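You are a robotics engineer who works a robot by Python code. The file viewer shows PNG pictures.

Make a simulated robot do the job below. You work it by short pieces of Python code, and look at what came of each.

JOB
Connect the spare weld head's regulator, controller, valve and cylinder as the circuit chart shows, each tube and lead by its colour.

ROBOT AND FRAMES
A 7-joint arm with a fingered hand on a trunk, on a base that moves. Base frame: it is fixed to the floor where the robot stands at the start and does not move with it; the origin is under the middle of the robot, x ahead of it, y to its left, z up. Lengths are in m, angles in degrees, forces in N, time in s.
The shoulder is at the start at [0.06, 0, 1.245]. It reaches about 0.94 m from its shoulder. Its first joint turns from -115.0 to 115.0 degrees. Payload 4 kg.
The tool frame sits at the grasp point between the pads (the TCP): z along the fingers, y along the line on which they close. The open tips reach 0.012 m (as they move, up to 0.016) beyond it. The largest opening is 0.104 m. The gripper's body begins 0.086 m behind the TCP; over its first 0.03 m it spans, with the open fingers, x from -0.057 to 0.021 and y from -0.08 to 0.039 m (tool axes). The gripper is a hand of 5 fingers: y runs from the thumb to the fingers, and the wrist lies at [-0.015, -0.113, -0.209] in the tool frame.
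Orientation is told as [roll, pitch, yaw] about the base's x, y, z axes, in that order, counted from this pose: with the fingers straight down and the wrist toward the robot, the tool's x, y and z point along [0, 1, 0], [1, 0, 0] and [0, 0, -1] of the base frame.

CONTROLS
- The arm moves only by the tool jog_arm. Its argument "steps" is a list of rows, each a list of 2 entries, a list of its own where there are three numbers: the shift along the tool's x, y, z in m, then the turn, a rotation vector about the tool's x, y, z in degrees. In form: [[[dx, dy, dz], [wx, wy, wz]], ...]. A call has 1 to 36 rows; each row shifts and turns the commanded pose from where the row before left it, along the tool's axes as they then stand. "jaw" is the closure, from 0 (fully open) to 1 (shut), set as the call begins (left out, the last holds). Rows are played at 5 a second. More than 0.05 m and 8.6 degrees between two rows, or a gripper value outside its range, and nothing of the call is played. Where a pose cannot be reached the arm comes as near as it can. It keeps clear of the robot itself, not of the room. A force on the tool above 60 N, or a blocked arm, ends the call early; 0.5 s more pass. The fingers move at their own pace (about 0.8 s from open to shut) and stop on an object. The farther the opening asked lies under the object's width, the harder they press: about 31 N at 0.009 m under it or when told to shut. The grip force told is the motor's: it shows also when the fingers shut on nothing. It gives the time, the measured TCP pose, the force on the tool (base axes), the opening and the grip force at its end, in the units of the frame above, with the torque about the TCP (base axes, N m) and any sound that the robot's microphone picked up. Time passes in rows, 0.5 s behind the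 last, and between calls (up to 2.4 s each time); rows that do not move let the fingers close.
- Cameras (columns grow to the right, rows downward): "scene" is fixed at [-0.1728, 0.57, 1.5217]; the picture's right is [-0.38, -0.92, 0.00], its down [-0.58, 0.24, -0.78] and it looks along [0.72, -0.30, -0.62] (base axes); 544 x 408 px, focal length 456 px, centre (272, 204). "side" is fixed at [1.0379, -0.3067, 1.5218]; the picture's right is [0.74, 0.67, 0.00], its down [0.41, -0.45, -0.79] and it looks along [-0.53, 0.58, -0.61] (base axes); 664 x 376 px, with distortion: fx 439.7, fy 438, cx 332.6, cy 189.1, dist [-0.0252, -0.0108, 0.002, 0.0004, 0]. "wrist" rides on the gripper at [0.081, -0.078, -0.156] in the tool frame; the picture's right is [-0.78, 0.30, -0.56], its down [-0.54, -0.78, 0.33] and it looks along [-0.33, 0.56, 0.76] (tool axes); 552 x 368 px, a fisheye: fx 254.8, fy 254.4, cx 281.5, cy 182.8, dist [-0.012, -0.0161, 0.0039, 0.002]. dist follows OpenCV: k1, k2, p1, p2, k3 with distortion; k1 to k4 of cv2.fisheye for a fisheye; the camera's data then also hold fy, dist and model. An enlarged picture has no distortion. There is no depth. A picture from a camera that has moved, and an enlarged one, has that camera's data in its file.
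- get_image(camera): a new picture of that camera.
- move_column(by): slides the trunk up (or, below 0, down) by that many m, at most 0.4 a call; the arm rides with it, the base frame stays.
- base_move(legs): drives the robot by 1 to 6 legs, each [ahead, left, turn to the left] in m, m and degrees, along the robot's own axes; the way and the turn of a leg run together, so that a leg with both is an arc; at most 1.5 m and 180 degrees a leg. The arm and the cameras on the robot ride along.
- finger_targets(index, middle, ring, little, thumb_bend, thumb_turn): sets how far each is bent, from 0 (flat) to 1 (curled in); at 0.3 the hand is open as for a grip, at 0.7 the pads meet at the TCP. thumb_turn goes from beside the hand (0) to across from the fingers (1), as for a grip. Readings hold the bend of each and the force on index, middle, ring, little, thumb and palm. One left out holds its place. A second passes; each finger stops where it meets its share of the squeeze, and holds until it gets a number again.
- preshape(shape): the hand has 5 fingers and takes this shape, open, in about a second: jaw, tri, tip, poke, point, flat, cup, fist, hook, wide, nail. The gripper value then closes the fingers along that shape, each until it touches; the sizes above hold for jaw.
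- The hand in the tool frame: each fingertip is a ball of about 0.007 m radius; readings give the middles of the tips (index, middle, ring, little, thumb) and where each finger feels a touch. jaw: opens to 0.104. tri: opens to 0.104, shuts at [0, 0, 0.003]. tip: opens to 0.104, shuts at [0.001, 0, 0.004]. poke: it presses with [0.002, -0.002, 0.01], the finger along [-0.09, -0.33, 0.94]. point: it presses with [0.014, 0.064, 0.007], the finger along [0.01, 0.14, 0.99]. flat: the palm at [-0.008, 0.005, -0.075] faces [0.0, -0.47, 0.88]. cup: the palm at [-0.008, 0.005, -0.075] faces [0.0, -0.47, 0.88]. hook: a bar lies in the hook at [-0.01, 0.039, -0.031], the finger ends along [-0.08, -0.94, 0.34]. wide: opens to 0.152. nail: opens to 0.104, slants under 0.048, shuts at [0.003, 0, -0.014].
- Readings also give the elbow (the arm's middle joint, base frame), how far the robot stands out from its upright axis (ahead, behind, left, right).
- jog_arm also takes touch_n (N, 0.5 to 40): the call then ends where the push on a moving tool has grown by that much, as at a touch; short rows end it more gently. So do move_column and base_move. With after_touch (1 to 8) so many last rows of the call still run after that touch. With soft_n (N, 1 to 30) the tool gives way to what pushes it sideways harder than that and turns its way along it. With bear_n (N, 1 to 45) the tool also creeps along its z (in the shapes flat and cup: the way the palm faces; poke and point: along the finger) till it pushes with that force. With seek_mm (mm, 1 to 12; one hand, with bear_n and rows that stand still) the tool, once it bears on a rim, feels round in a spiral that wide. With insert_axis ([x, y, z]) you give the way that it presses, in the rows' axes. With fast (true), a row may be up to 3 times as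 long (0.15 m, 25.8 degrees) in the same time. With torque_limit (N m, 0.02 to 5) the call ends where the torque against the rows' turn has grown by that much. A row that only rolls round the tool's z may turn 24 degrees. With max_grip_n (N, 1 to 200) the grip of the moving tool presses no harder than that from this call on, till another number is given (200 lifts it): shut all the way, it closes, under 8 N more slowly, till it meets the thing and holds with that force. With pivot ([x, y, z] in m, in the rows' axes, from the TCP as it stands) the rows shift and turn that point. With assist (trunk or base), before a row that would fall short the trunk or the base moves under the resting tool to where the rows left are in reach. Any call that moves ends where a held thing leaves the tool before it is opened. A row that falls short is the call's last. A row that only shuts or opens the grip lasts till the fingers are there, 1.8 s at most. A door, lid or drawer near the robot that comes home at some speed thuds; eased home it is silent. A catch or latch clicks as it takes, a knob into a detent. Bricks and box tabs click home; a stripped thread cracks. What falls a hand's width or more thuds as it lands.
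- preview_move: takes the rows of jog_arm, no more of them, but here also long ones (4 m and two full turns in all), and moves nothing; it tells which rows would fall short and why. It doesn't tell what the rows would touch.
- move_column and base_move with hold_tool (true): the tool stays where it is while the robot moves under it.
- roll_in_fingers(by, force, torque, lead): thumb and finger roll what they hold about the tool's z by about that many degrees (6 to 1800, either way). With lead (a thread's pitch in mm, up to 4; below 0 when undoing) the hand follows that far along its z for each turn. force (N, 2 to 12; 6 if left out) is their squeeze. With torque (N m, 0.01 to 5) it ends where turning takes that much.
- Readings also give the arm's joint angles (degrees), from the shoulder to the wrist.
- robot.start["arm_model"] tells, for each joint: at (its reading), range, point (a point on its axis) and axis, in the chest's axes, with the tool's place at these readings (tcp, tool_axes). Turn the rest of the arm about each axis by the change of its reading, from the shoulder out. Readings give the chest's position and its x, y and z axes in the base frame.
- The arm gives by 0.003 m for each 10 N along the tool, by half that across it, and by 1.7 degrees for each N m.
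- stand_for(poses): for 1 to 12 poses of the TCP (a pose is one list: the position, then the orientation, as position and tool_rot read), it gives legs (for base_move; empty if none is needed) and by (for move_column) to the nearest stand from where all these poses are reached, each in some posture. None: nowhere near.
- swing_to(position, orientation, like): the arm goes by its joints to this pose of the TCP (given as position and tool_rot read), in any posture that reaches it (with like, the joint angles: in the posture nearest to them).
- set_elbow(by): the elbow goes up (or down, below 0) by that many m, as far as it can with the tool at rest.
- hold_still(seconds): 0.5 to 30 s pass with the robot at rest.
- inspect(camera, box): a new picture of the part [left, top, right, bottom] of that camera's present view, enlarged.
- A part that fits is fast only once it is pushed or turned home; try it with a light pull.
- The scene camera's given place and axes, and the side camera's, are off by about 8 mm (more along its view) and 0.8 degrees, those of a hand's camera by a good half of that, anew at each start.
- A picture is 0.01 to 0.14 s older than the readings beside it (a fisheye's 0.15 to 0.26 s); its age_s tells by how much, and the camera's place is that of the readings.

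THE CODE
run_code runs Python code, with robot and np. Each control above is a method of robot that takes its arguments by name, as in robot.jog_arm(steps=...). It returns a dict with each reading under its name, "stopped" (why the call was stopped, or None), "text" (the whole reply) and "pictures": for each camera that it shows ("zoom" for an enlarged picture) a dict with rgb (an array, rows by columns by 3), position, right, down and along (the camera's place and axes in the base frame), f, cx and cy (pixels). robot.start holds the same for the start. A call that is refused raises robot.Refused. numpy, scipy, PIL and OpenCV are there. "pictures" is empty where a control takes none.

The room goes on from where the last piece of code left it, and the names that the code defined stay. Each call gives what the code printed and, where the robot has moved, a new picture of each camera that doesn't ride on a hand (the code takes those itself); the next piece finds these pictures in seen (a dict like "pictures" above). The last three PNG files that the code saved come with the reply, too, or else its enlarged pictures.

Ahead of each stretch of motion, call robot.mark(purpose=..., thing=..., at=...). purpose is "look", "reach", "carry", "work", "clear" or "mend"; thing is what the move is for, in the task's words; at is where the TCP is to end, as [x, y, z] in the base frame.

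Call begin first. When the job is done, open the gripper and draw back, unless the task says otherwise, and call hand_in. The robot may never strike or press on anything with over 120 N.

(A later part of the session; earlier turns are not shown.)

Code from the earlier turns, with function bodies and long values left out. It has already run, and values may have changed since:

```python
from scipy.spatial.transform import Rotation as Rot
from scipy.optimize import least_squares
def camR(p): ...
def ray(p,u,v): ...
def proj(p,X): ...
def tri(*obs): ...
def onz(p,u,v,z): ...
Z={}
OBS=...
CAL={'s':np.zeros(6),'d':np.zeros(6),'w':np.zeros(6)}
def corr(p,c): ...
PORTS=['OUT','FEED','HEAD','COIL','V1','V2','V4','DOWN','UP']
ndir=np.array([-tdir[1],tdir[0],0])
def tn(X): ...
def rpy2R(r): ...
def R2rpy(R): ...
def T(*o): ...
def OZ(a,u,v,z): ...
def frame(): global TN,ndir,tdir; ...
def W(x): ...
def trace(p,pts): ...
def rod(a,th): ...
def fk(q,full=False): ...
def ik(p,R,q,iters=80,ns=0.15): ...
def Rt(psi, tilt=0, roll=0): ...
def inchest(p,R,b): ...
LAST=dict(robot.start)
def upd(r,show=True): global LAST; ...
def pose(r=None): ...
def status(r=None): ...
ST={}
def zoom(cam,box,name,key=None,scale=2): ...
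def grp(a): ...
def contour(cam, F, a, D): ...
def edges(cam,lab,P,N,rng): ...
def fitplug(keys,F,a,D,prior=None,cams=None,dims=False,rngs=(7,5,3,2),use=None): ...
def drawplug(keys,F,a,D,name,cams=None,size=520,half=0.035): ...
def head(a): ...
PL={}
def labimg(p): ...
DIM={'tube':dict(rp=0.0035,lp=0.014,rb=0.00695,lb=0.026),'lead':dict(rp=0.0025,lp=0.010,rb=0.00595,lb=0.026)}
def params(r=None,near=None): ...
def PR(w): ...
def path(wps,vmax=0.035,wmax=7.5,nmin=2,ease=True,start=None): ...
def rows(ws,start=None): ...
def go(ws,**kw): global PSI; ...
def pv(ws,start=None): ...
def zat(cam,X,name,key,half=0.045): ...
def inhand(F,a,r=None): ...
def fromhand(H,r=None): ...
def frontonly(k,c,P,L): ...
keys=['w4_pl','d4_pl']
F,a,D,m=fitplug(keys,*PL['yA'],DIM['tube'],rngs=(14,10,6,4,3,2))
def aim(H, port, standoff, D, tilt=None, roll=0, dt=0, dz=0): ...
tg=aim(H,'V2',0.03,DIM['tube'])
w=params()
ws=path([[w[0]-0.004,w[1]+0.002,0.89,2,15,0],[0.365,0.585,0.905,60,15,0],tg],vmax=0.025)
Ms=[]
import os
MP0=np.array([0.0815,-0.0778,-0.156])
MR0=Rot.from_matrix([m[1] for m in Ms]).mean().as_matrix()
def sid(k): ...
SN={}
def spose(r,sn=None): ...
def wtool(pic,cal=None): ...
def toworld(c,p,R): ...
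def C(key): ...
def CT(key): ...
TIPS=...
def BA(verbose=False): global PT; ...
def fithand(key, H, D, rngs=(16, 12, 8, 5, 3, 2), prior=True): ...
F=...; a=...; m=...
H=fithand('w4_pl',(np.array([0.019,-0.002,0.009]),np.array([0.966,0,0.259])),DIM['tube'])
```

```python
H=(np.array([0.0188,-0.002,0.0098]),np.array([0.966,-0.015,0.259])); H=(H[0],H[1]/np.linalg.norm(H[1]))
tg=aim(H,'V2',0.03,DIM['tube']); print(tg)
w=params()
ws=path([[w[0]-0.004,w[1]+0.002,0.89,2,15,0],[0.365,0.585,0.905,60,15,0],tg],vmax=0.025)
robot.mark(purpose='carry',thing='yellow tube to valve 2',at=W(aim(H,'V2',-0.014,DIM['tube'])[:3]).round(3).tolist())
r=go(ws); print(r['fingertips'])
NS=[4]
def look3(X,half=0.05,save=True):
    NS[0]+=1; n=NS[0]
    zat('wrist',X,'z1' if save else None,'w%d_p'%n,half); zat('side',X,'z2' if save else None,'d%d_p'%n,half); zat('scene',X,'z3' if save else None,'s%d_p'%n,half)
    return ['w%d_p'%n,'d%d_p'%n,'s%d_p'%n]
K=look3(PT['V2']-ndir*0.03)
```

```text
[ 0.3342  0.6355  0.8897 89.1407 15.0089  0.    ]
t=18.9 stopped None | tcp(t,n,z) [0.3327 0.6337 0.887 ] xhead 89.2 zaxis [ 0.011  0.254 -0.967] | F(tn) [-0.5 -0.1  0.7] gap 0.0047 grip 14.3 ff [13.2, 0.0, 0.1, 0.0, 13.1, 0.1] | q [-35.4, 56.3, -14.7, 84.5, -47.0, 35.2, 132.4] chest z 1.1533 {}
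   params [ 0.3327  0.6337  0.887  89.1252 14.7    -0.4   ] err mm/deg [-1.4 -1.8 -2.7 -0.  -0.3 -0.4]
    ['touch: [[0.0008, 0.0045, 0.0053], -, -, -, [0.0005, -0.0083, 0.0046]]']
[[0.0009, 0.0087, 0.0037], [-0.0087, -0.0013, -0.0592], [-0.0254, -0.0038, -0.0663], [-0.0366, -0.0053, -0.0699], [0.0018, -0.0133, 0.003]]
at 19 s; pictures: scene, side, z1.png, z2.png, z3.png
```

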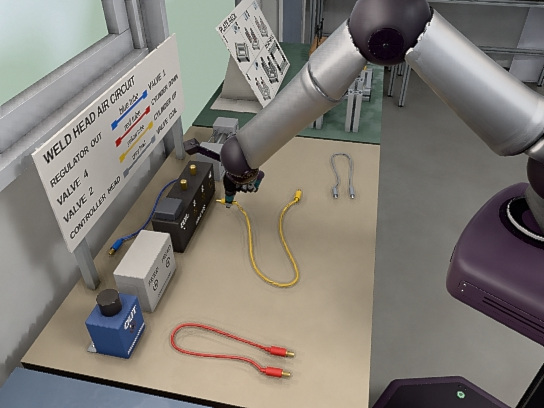

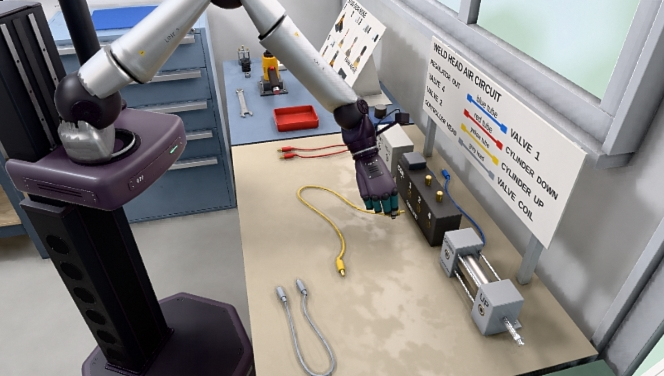

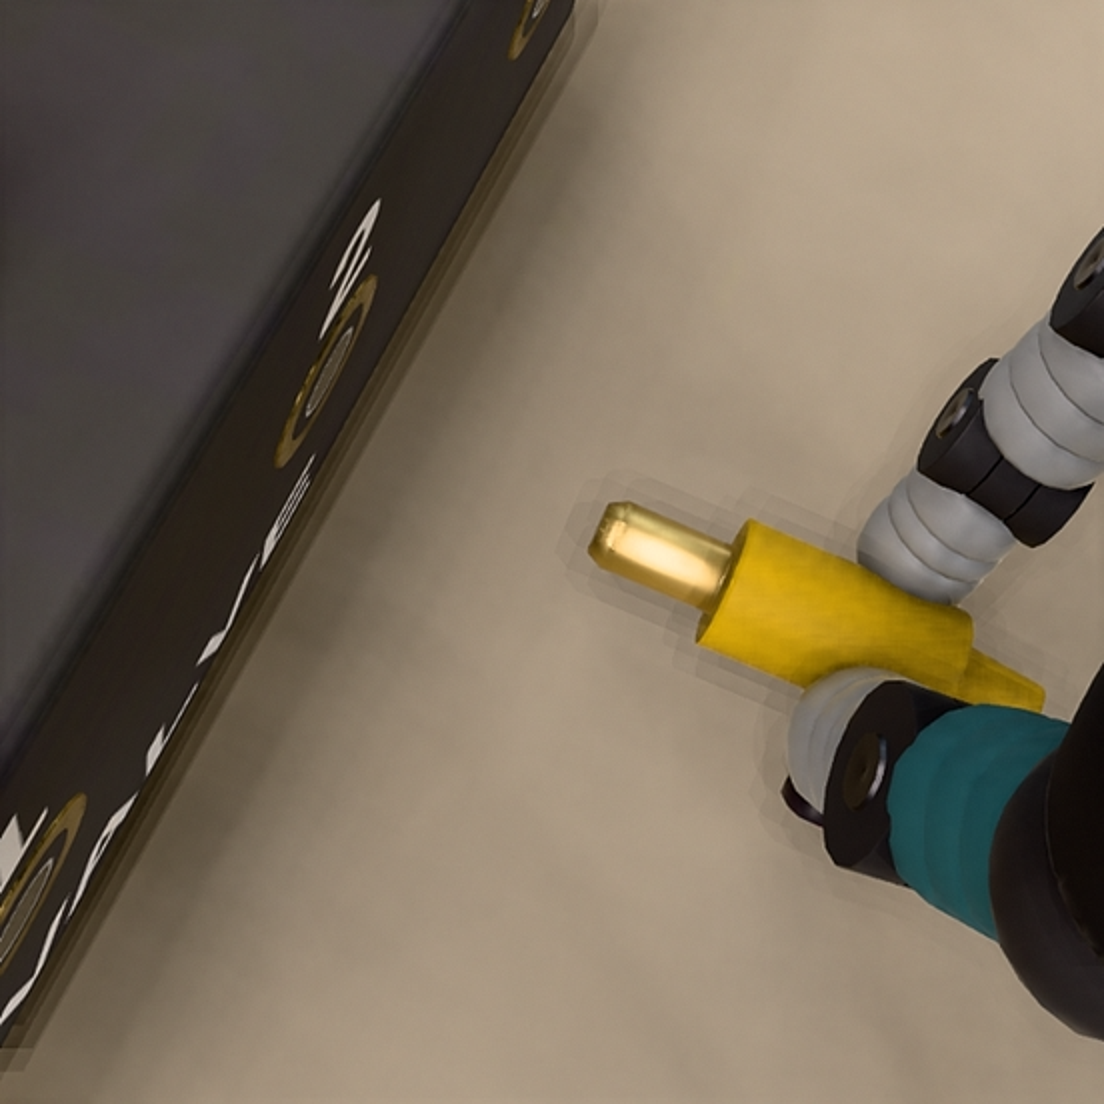

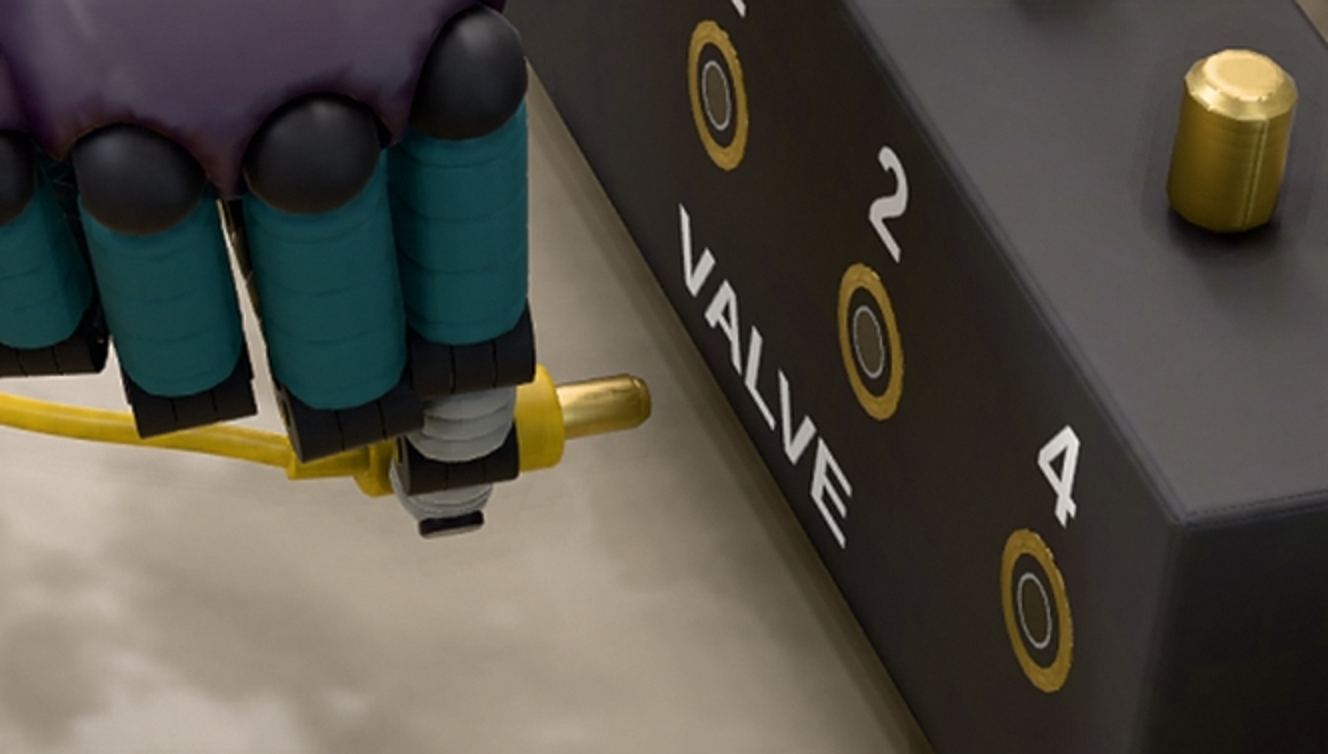

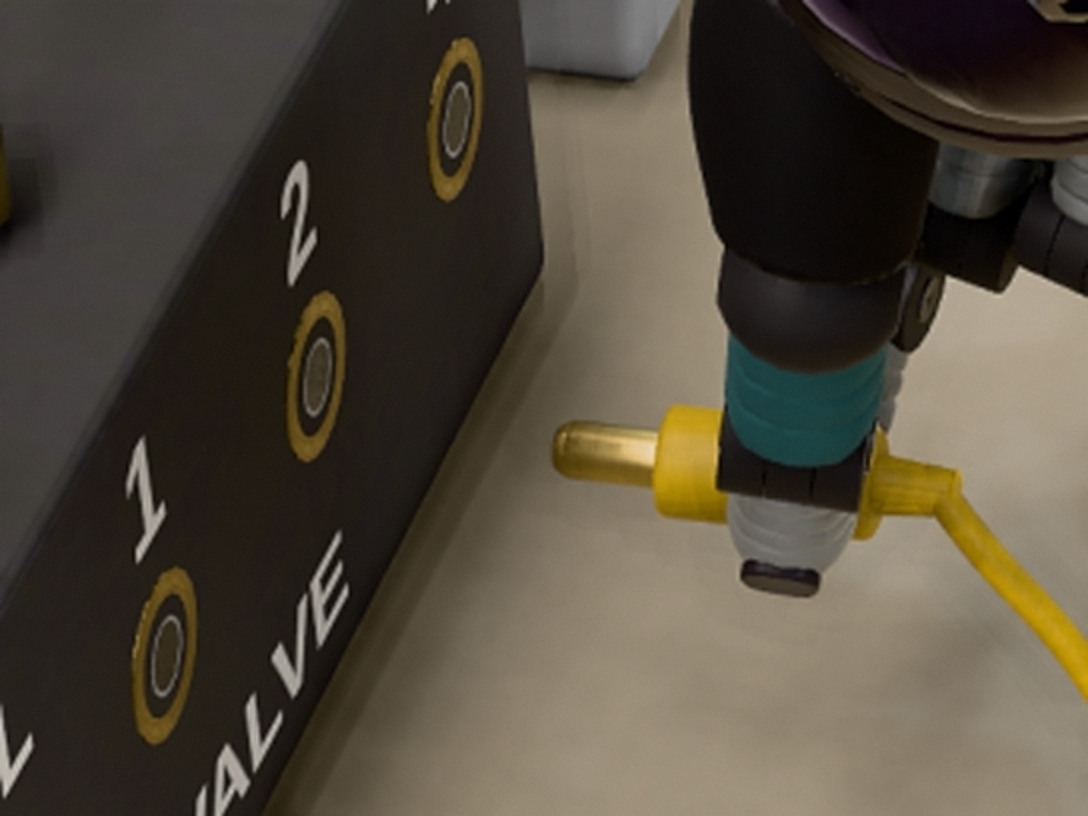

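```python
def contour(cam,F,a,D):
    o=np.array(cam['position']); w=o-F; wp=w-a*(w@a); dist=np.linalg.norm(wp); e1=wp/dist; e2=np.cross(a,e1)
    P=[];N=[];L=[]
    def sides(r0,r1,s0,s1,n,lab):
        for sg in (1,-1):
            for u,r in zip(np.linspace(s0,s1,n),np.linspace(r0,r1,n)):
                c=r/dist; nn=c*e1+sg*np.sqrt(1-c*c)*e2
                P.append(F+a*u+r*nn);N.append(nn);L.append(lab)
    sides(D['rb'],D['rb'],-D['lb']+0.002,-0.001,16,'b')
    sides(D['rp'],D['rp'],0.003,D['lp']-0.003,9,'p')
    sides(0.0036,0.0029,-D['lb']-0.003,-D['lb']-0.009,4,'r')
    for th in np.linspace(-0.35,0.35,5):
        nn=np.cos(th)*e1+np.sin(th)*e2; P.append(F+D['rb']*nn);N.append(a);L.append('f')
    return np.array(P),np.array(N),L
def handcaps(r):
    # rough capsules of index and thumb in the tool frame
    ft=np.array(r['fingertips']); i=ft[0]; t=ft[4]
    return [(i,i+[0.002,0.010,-0.011],0.0075),(i+[0.002,0.010,-0.011],[0.007,0.032+0.2*i[1],-0.030],0.0095),([0.007,0.032+0.2*i[1],-0.030],[0.013,0.030,-0.079],0.011),
            (t,t+[0,-0.010,-0.017],0.009),(t+[0,-0.010,-0.017],[0.002,-0.028+0.25*t[1],-0.052],0.0115),([0.002,-0.028+0.25*t[1],-0.052],[0.003,-0.03,-0.09],0.017),
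            ([-0.012,0.035,-0.028],[-0.011,0.032,-0.08],0.011),([-0.03,0.03,-0.032],[-0.032,0.03,-0.08],0.011),([-0.045,0.025,-0.04],[-0.05,0.025,-0.08],0.011)]
def visible(cam,P,r,margin=0.0005):
    p,R=spose(r); o=np.array(cam['position']); vis=np.ones(len(P),bool)
    d=o-P; d/=np.linalg.norm(d,axis=1)[:,None]
    for a_,b_,rad in handcaps(r):
        S=p+(np.array(a_)+np.linspace(0,1,12)[:,None]*(np.array(b_)-np.array(a_)))@R.T
        w=S[None]-P[:,None]; s=np.clip((w*d[:,None]).sum(2),0,None)
        vis&=np.linalg.norm(w-s[...,None]*d[:,None],axis=2).min(1)>rad+margin
    return vis
def fit3(keys,F,a,D,wobs=(),rngs=(14,10,7,5,3,2),name='z1',occl=True):
    # keys[0] is the wrist picture; its pose may shift a little. wobs: (port,u,v) seen in it
    F=np.array(F,float);a=np.array(a,float)/np.linalg.norm(a); labs=[labimg(Z[k]) for k in keys]; st=ST[keys[0]]; sn=np.zeros(6)
    def cams(sn): return [toworld(wtool(Z[k]),*spose(st,sn)) if k[0]=='w' else C(k) for k in keys]
    for rng in rngs:
        E=[]
        for c,l in zip(cams(sn),labs):
            P,N,L=contour(c,F,a,D); e,n,g=edges(c,l,P,N,rng); w=np.clip(g/6,0,1)
            if occl: w=w*visible(c,P,st)
            E.append((e,n,w))
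        b1=np.cross(a,[0,0,1.]); b1/=np.linalg.norm(b1); b2=np.cross(a,b1)
        def un(x):
            aa=a+b1*x[3]+b2*x[4]; return F+x[:3],aa/np.linalg.norm(aa),np.r_[sn[:3]+x[5:8],0,0,0]
        def res(x):
            FF,aa,s_=un(x); r=[]; cs=cams(s_)
            for c,(e,n,w) in zip(cs,E): r+=list(((proj(c,contour(c,FF,aa,D)[0])-e)*n).sum(1)*w/max(1.0,rng/2.5))
            for nme,u,v in wobs: r+=list((proj(cs[0],PT[nme])-np.array([u,v])/2)/2.0)
            return np.r_[r,s_[:3]/0.0015]
        s=least_squares(res,np.zeros(8),loss='cauchy',x_scale=[1e-3]*3+[.02]*2+[1e-3]*3); F,a,sn=un(s.x)
    SN[st['time']]=sn
    p,R=spose(st); H=(R.T@(F-p),R.T@a); ft=np.array(st['fingertips']); w=(ft[0]+ft[4])/2-H[0]
    print('F',tn(F),'tip',tn(F+a*D['lp']),'head/pitch',head(a),'| pose offset mm',(TN.T@sn[:3]*1000).round(1),'| H',H[0],H[1],'grip at %.4f'%(-w@H[1]),'off',w-H[1]*(w@H[1]),[int((e[2]>0.3).sum()) for e in E])
    if name: drawplug(keys,F,a,D,name,size=500,half=0.04)
    return F,a,H
H=fithand(K[0],H,DIM['tube'])
F,a,H=fit3(K,*fromhand((H[0],np.array([0.966,-0.015,0.259]))),DIM['tube'],wobs=[('V2',328,372)])
print(tn(PT['V2'])); print([(k,proj(C(k),PT['V2'])*2) for k in K])
```

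```text
in hand F [ 0.0197 -0.002   0.011 ] a [ 0.9919 -0.1249  0.022 ] tilt 1.3 yaw -7.2 grip behind face 0.0184 offset [-0.0001 -0.0021 -0.0073] res 0.22
F [0.3312 0.6552 0.88  ] tip [0.331  0.6692 0.8799] head/pitch (90.6, -0.6) | pose offset mm [-0.6  1.6  0.2] | H [ 0.0174 -0.0013  0.012 ] [ 0.9643 -0.0265  0.2635] grip at 0.0177 off [ 0.001  -0.0014 -0.004 ] [41, 13, 35]
[0.3325 0.7002 0.8851]
[('w5_p', array([326.5256, 369.7001])), ('d5_p', array([871.4596, 340.2045])), ('s5_p', array([314.8451, 375.3812]))]
at 19 s; pictures: z1.png
```

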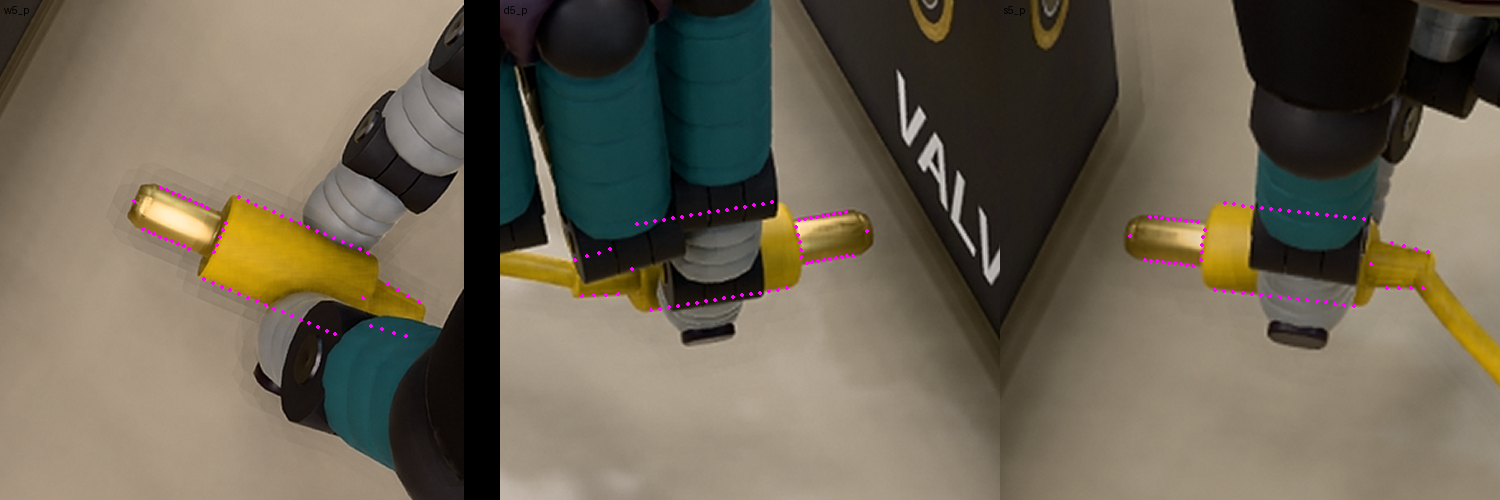

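```python
def corrmove(F,a,port,standoff,D,fix_angle=True):
    # relative move (as measured) that puts the pin tip on the port's axis at the given standoff; returns a target for rows()
    p,R=spose(LAST); w0=params()
    dR=np.eye(3)
    if fix_angle:
        ax=np.cross(a,ndir); s=np.linalg.norm(ax); dR=rod(ax/s,np.arcsin(s)) if s>1e-6 else dR
    Fn=PT[port]-ndir*(standoff+D['lp']); pn=Fn-dR@(F-p); pm,Rm=pose()
    fake=dict(position=pm+(pn-p),tool_rot=R2rpy(dR@Rm)); return params(fake)
tg=corrmove(F,a,'V2',0.004,DIM['tube']); w=params(); print(tg-w)
mid=tg.copy(); mid[1]=w[1]+0.6*(tg[1]-w[1])
r=go(np.array([w+(mid-w)*0.5,mid,tg])); print(r['fingertips'])
K=look3(PT['V2']-ndir*0.02,0.04)
F,a,H=fit3(K,*fromhand(H),DIM['tube'],rngs=(10,7,5,3,2),name='z4')
```

```text
[ 0.001   0.027   0.0049 -0.6455  0.5921  0.0124]
t=20.3 stopped None | tcp(t,n,z) [0.3344 0.6617 0.8923] xhead 88.4 zaxis [ 0.009  0.264 -0.965] | F(tn) [-0.4  0.9 -0.5] gap 0.0054 grip 14.1 ff [13.6, 0.1, 0.1, 0.1, 13.3, 0.0] | q [-33.8, 58.3, -13.1, 78.4, -44.8, 38.3, 129.6] chest z 1.1533 {}
   params [ 0.3344  0.6617  0.8923 88.3252 15.3    -0.1   ] err mm/deg [ 0.6  1.   0.4 -0.2  0.   0.3]
    ['touch: [[0.0012, 0.0049, 0.006], -, -, -, [0.0016, -0.008, 0.0042]]']
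[[0.0009, 0.0087, 0.0037], [-0.0087, -0.0013, -0.0592], [-0.0254, -0.0038, -0.0663], [-0.0366, -0.0053, -0.0699], [0.002, -0.013, 0.0026]]
F [0.3348 0.6825 0.886 ] tip [0.3358 0.6965 0.8862] head/pitch (85.7, 0.8) | pose offset mm [-0.1  0.1 -0.2] | H [ 0.0185 -0.0001  0.0114] [0.9673 0.0466 0.2494] grip at 0.0186 off [ 0.001  -0.0012 -0.0036] [39, 13, 33]
at 20 s; pictures: scene, side, z2.png, z3.png, z4.png
```

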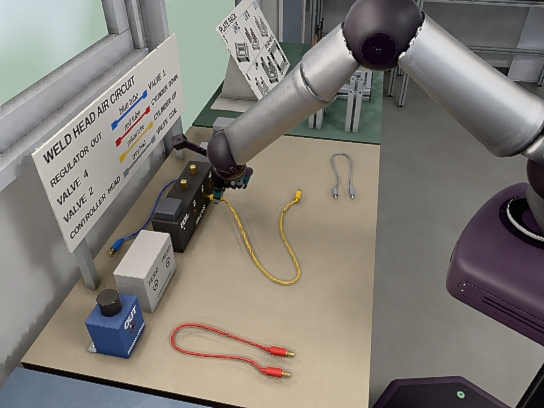

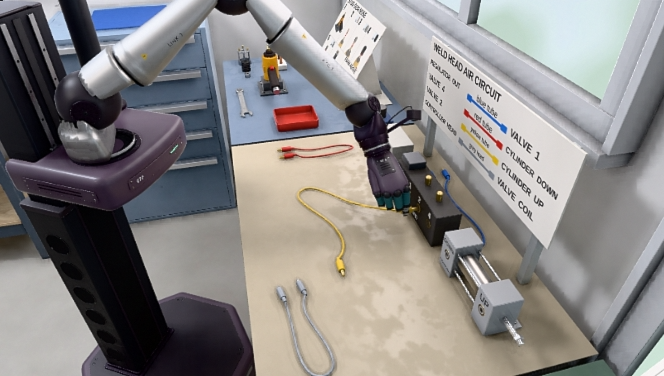

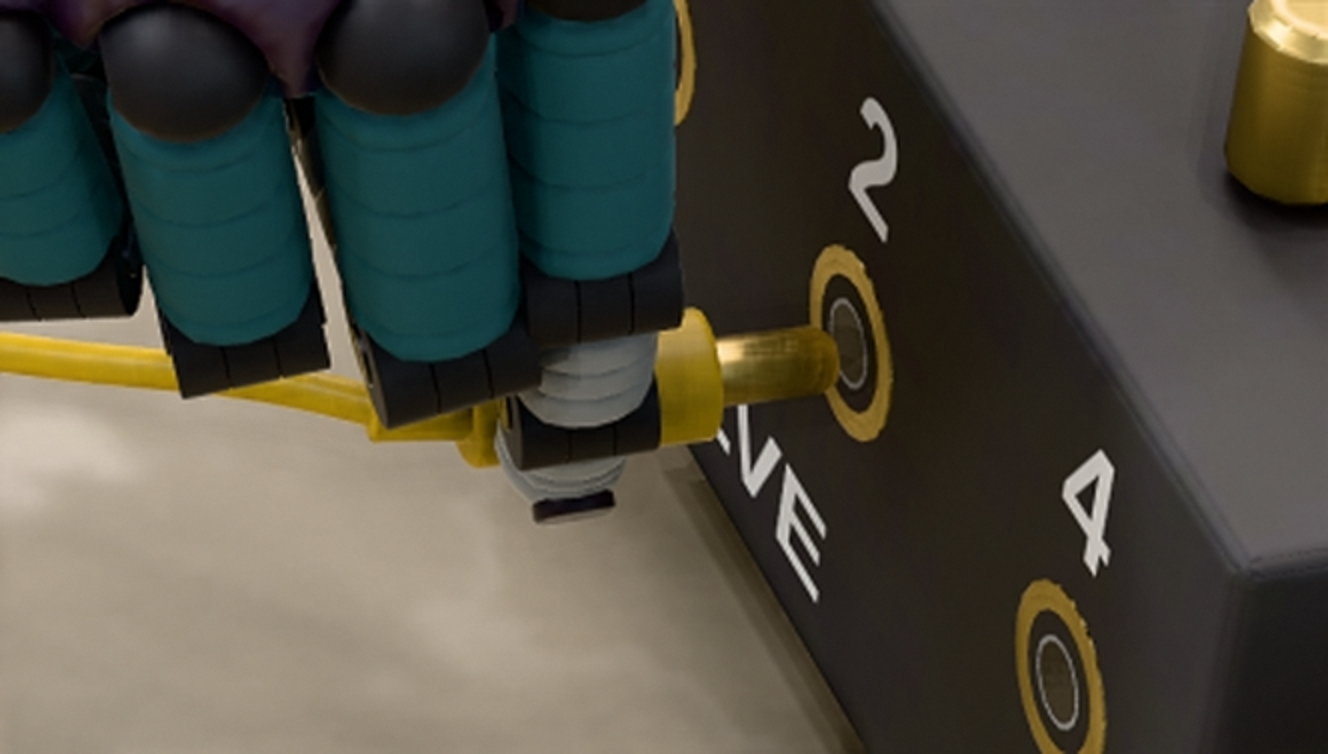

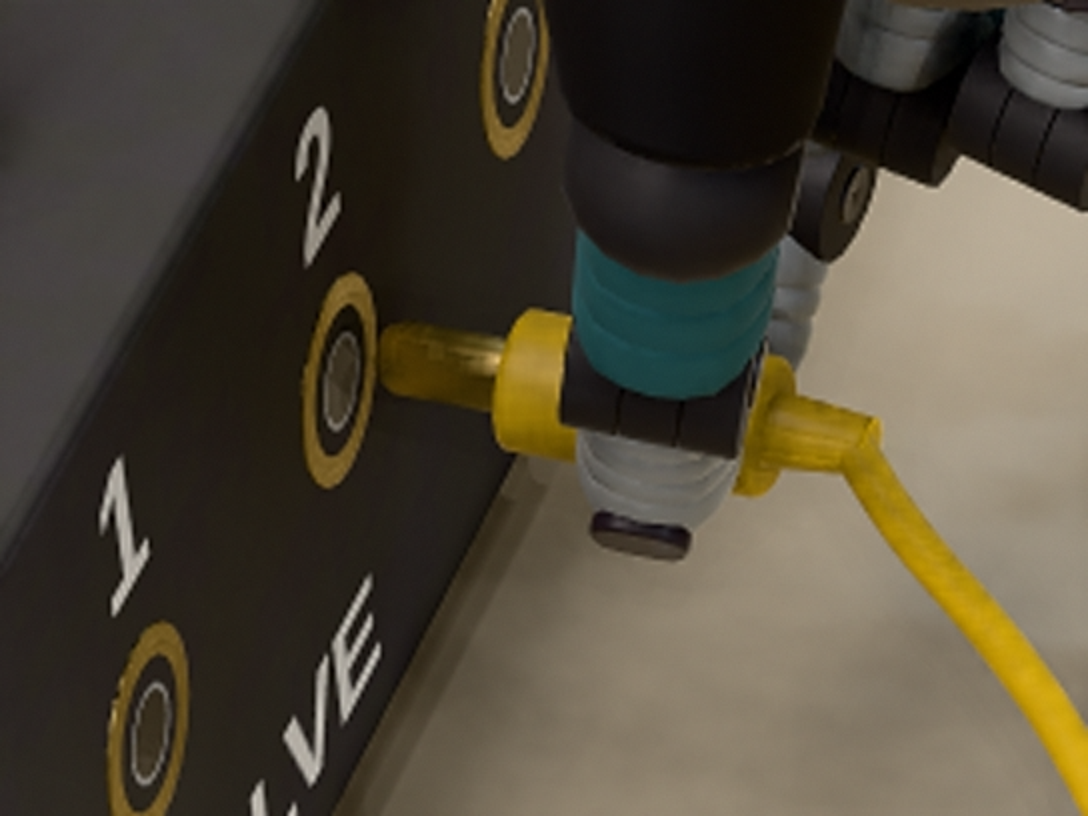

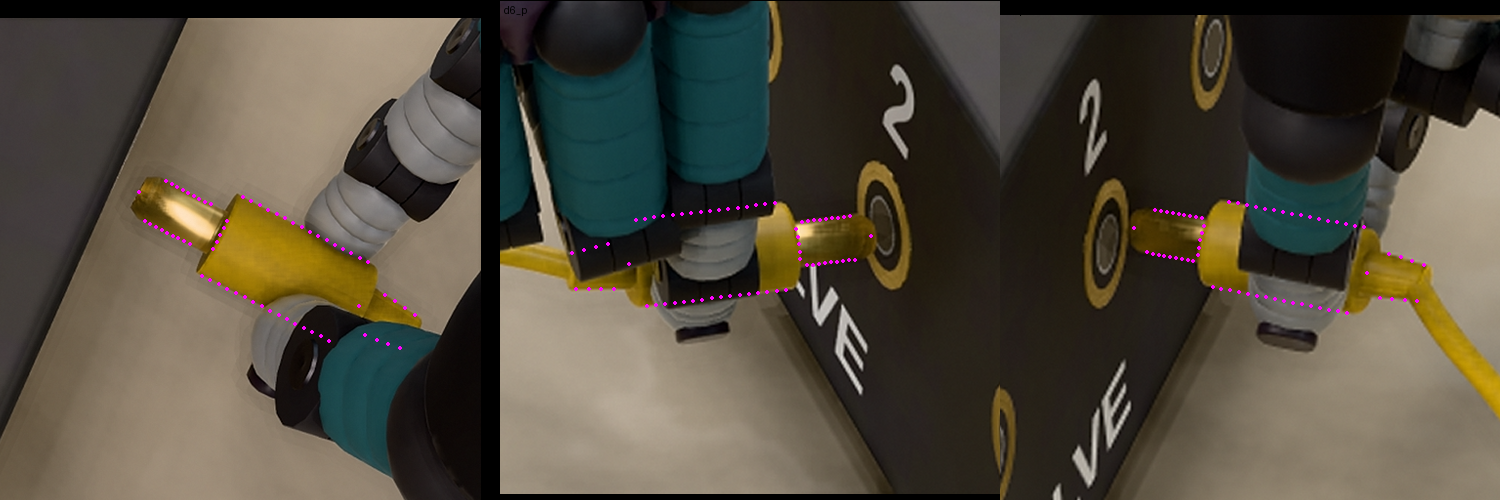

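```python
tg=corrmove(F,a,'V2',0.003,DIM['tube']); w=params(); print(tg-w)
ws=[tg,tg]+[tg+[0,0.002*i,0,0,0,0] for i in range(1,10)]
robot.mark(purpose='work',thing='yellow tube into valve 2',at=W(ws[-1][:3]).round(3).tolist())
r=go(np.array(ws),touch_n=10); print(r['fingertips'])
K=look3(PT['V2']-ndir*0.015,0.04)
F,a,H=fit3(K,*fromhand(H),DIM['tube'],rngs=(10,7,5,3,2),name='z4')
```

```text
[-0.0007  0.0008 -0.0005  4.3441 -0.8484  0.0074]
t=23.3 stopped stopped in row 11: the force on the tool changed by as much as was asked; the commanded pose now lies on the row's line, as far along as the tool got | tcp(t,n,z) [0.3359 0.6746 0.8911] xhead 92.6 zaxis [-0.009  0.242 -0.97 ] | F(tn) [ 1.2 -3.5  1.6] gap 0.0042 grip 30.5 ff [26.2, 0.0, 0.0, 0.1, 26.8, 0.0] | q [-32.3, 59.4, -11.7, 75.5, -45.1, 38.0, 124.3] chest z 1.1533 {}
   params [ 0.3359  0.6746  0.8911 92.5252 14.     -0.1   ] err mm/deg [ 2.3 -5.9 -0.7 -0.1 -0.5 -0. ]
    ['touch: [[0.0007, 0.0056, 0.0043], -, -, -, [0.0001, -0.0082, 0.0044]]', "stopped in row 11: the force on the tool changed by as much as was asked; the commanded pose now lies on the row's line, as far along as the tool got"]
[[0.0009, 0.0087, 0.0037], [-0.0087, -0.0013, -0.0592], [-0.0254, -0.0038, -0.0663], [-0.0366, -0.0053, -0.0699], [-0.0002, -0.0114, 0.0025]]
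F [0.3353 0.6958 0.8826] tip [0.3342 0.7097 0.8835] head/pitch (94.9, 3.8) | pose offset mm [ 0.8 -1.  -0.1] | H [ 0.0196 -0.0005  0.0135] [ 0.9833 -0.0407  0.1773] grip at 0.0208 off [ 0.0011 -0.0017 -0.0067] [20, 0, 26]
at 23 s; pictures: scene, side, z2.png, z3.png, z4.png
```

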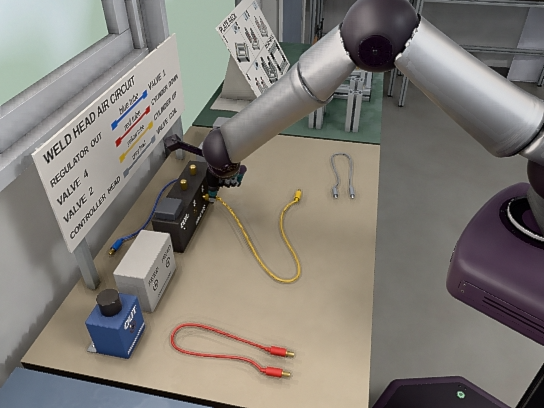

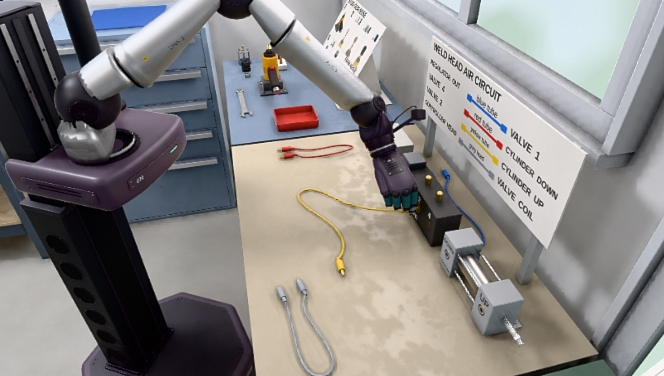

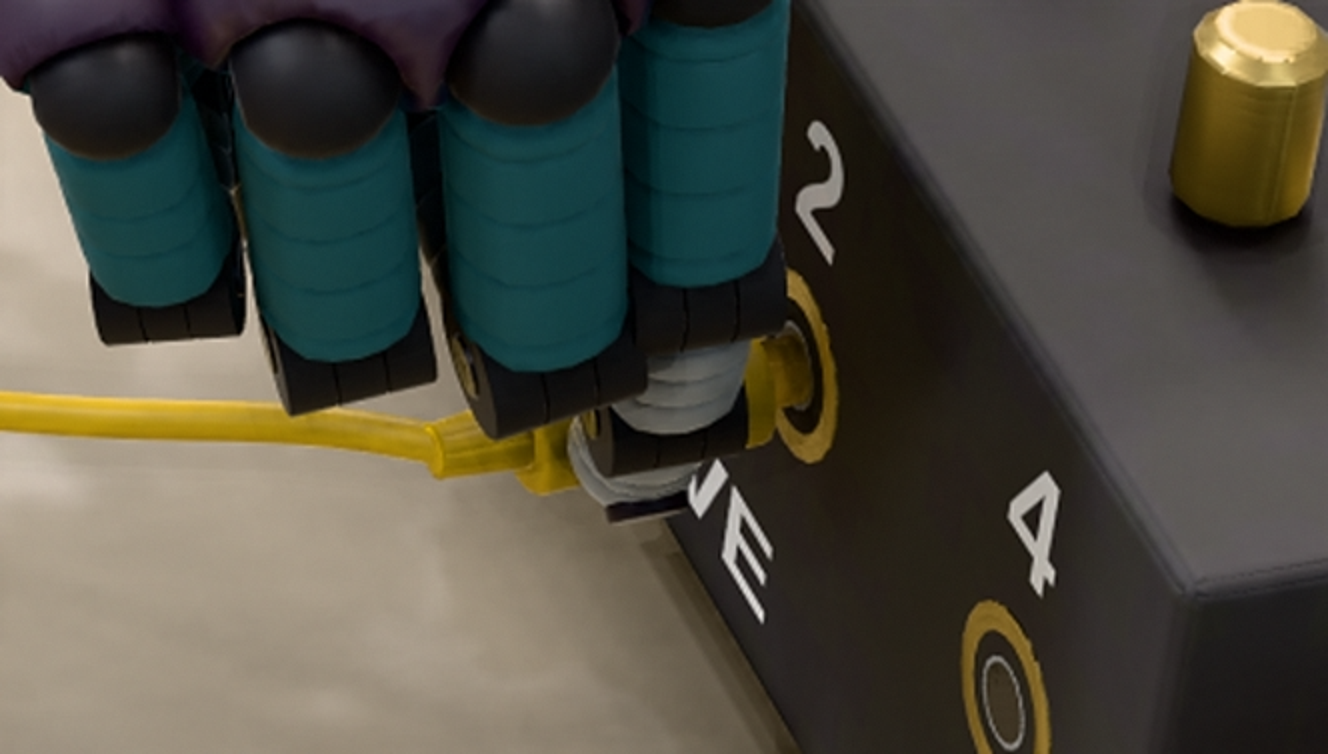

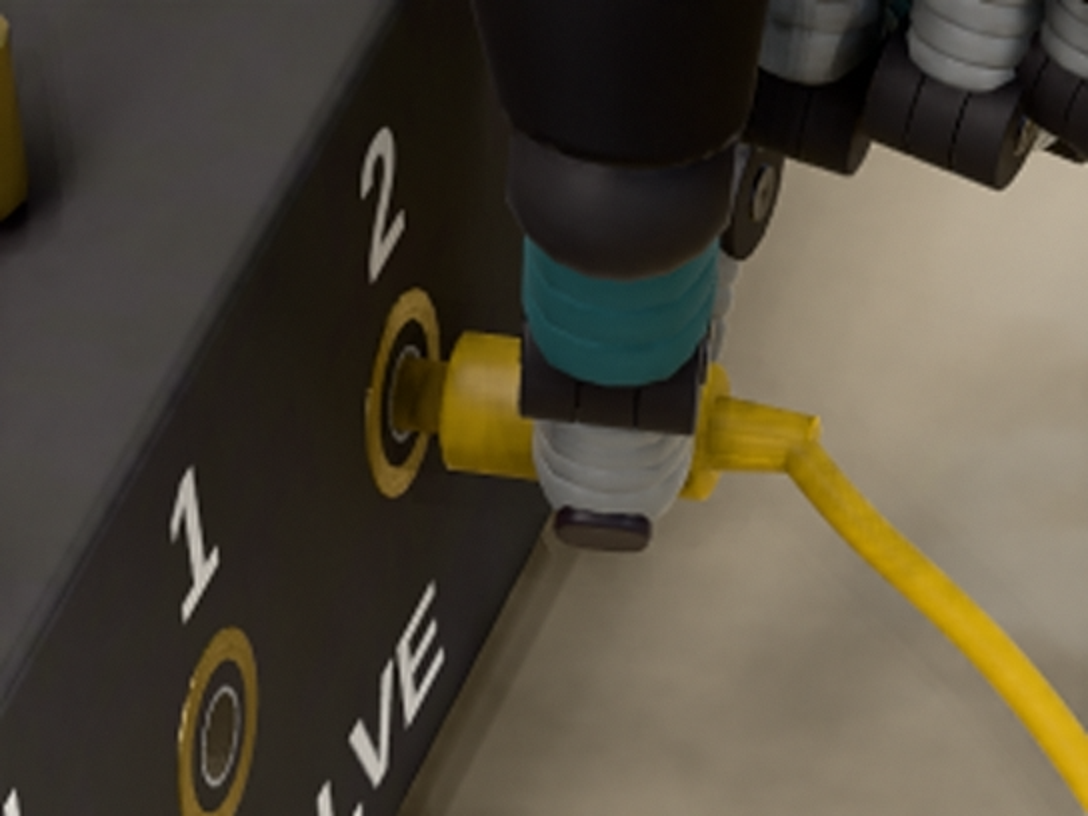

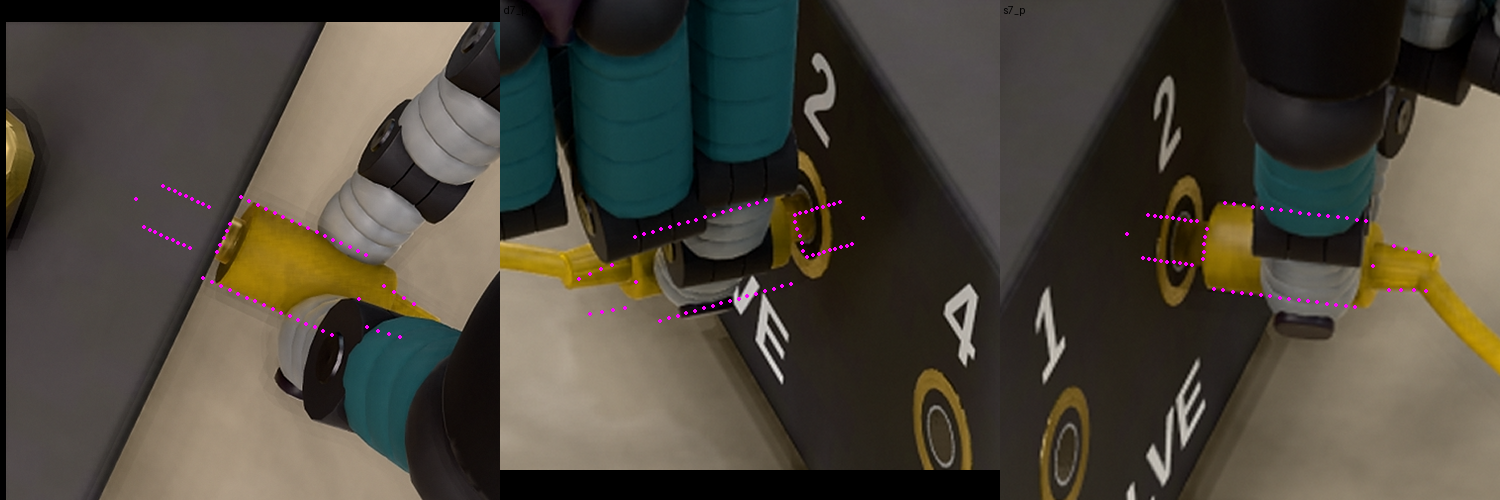

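```python
w=params()
ws=[w+[-0.001*min(i,1),0.0013*i,0,0,0,0] for i in range(1,10)]
r=go(np.array(ws),touch_n=20); print(r['text'])
K=look3(PT['V2']-ndir*0.015,0.035)
```

```text
t=25.7 stopped None | tcp(t,n,z) [0.334  0.6883 0.8963] xhead 92.7 zaxis [-0.01   0.249 -0.969] | F(tn) [ 0.6 -3.2 11.5] gap 0.005 grip 4.8 ff [6.9, 0.1, 0.1, 0.0, 10.5, 0.1] | q [-31.7, 60.2, -10.8, 72.4, -44.1, 39.5, 122.5] chest z 1.1539 {}
   params [ 0.334   0.6883  0.8963 92.6252 14.4    -0.1   ] err mm/deg [-0.9  2.   5.2  0.1  0.4  0. ]
    ['touch: [[-0.0004, 0.0027, 0.0069], -, -, -, [-0.0036, -0.0047, 0.0052]]']
time: 25.7
position: [0.6653, 0.3778, 0.8963]
tool_rot: [14.4, -0.1, -31.9]
wrist_force: [-1.3, -3.0, 11.5]
wrist_torque: [-0.04, 0.02, -0.01]
finger_gap: 0.005
finger_force: 4.8
shape: tip
bend: [0.71, 0.96, 0.98, 0.99, 0.69, 1.0]
finger forces: [6.9, 0.1, 0.1, 0.0, 10.5, 0.1]
fingertips: [[0.0015, 0.0062, 0.0024], [-0.0087, -0.004, -0.0522], [-0.0254, -0.0076, -0.0611], [-0.0361, -0.0073, -0.0661], [-0.0023, -0.0061, 0.0012]]
touch: [[-0.0004, 0.0027, 0.0069], -, -, -, [-0.0036, -0.0047, 0.0052]]
joint angles: [-31.7, 60.2, -10.8, 72.4, -44.1, 39.5, 122.5]
elbow: [0.3399, 0.2001, 1.3234]
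joints allow a turn about the tool's z of: [80.0, -210.0]
trunk travel left (down, up): [-0.734, 0.256]
robot x, y, heading: [0.1249, -0.0762, 25.2]
stands out: [0.709, 0.276, 0.303, 0.276]
chest position: [0.1225, -0.0789, 1.1539]
chest axes: [[0.9031, 0.4295, -0.0008], [-0.4295, 0.9031, -0.0009], [0.0003, 0.0011, 1.0]]
at 26 s; pictures: scene, side, z1.png, z2.png, z3.png
```

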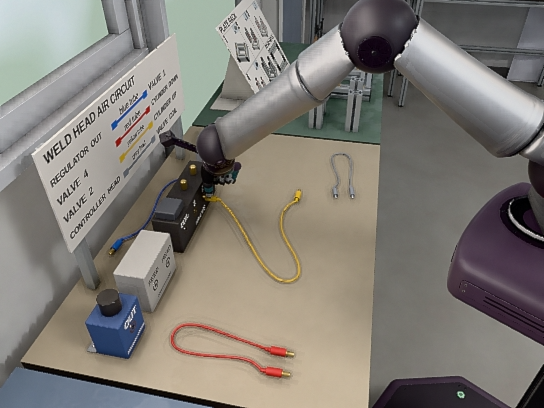

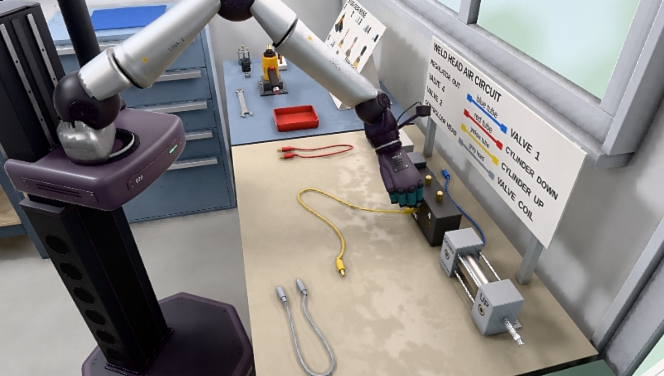

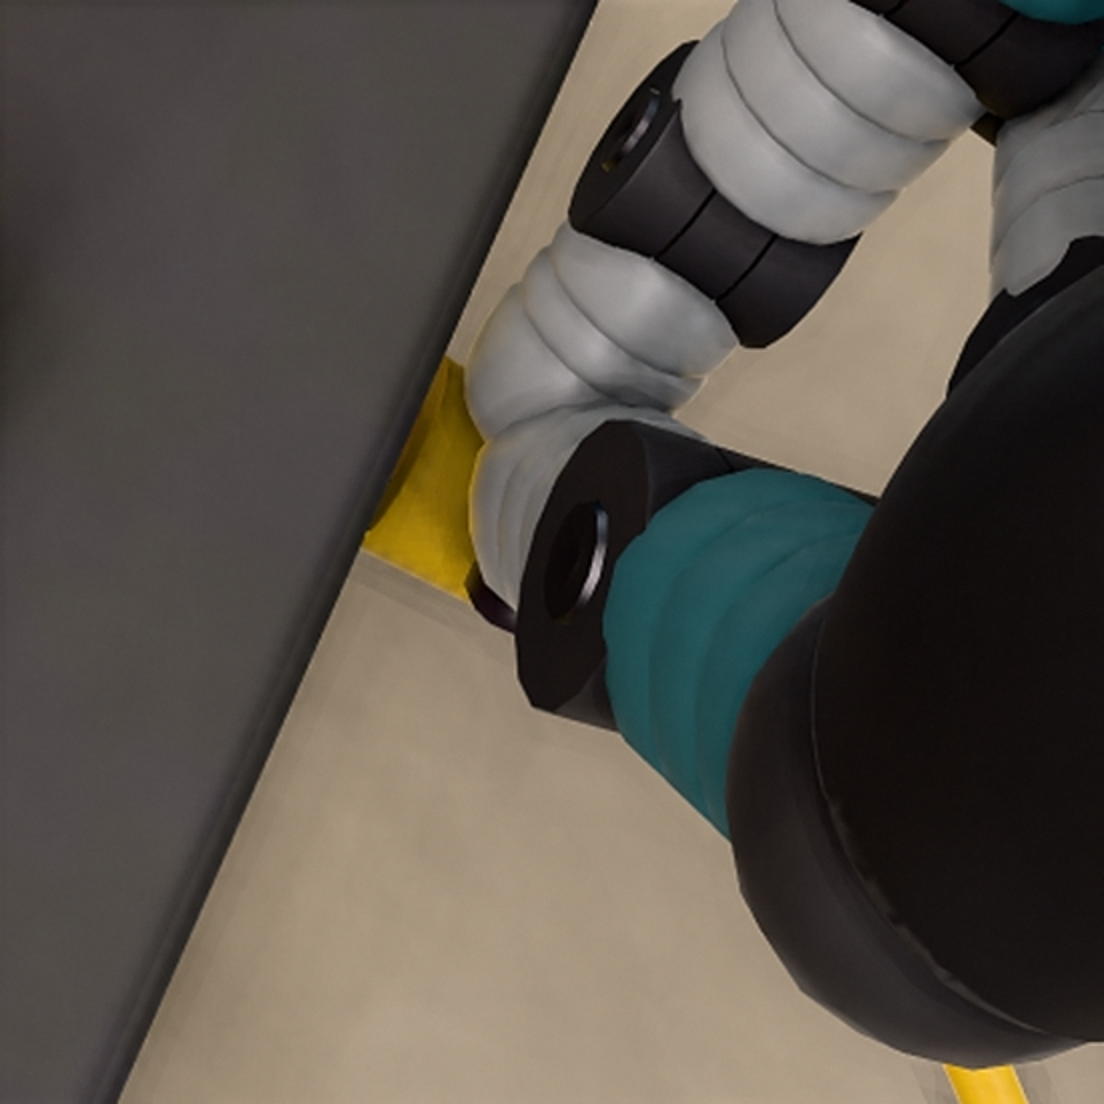

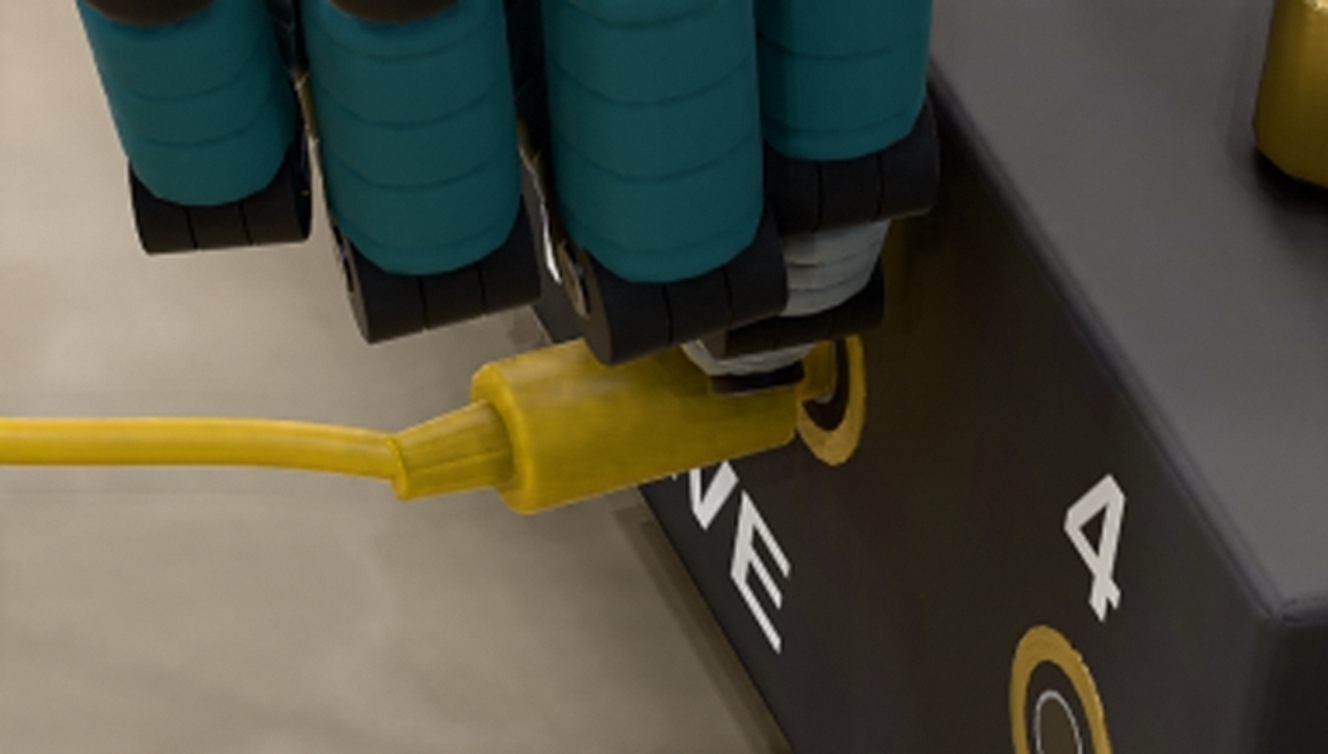

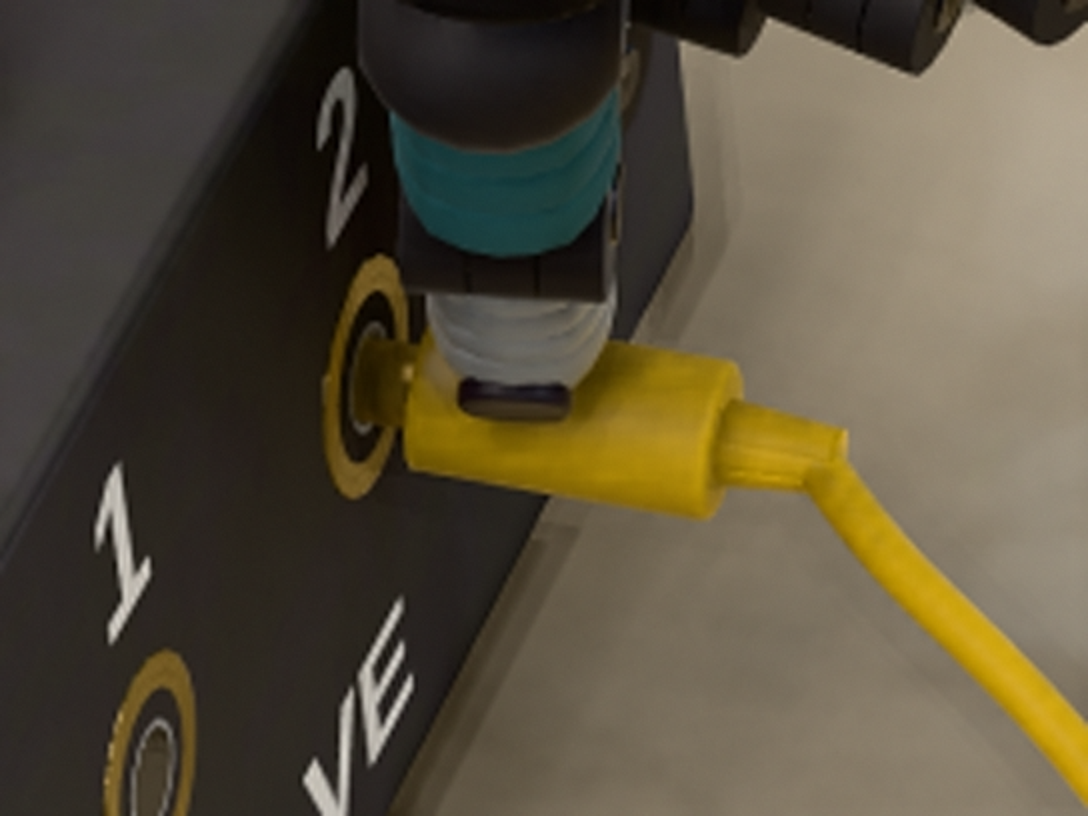

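```python
robot.mark(purpose='mend',thing='yellow plug in valve 2: new grip',at=W([0.3335,0.675,0.886]).round(3).tolist())
w=params(); tg=np.array([0.3335,0.675,0.8875,90,15,0])
r=go(np.array([w+[0,0,0.001,0,0,0],w+[0,0,0.001,0,0,0],w+(tg-w)*[.5,.5,.3,.5,.5,.5],w+(tg-w)*[1,1,.7,1,1,1],tg]),jaw=0.75); print(r['fingertips'])
K=look3(PT['V2']-ndir*0.02,0.035)
```

```text
t=27.2 stopped None | tcp(t,n,z) [0.3337 0.6749 0.8819] xhead 90.3 zaxis [-0.005  0.255 -0.967] | F(tn) [-0.4  1.1 -0.6] gap 0.026 grip 0.0 ff [0.0, 0.0, 0.1, 0.0, 0.0, 0.0] | q [-33.2, 60.5, -12.5, 75.1, -44.0, 38.3, 126.8] chest z 1.154 {}
   params [ 0.3337  0.6749  0.8819 90.3252 14.8     0.2   ] err mm/deg [ 0.2 -0.1 -5.6  0.3 -0.2  0.2]
[[0.0001, 0.0196, 0.004], [-0.0096, -0.0034, -0.0472], [-0.0255, -0.007, -0.0555], [-0.0357, -0.0087, -0.0621], [0.0011, -0.0211, 0.0028]]
at 27 s; pictures: scene, side, z1.png, z2.png, z3.png
```

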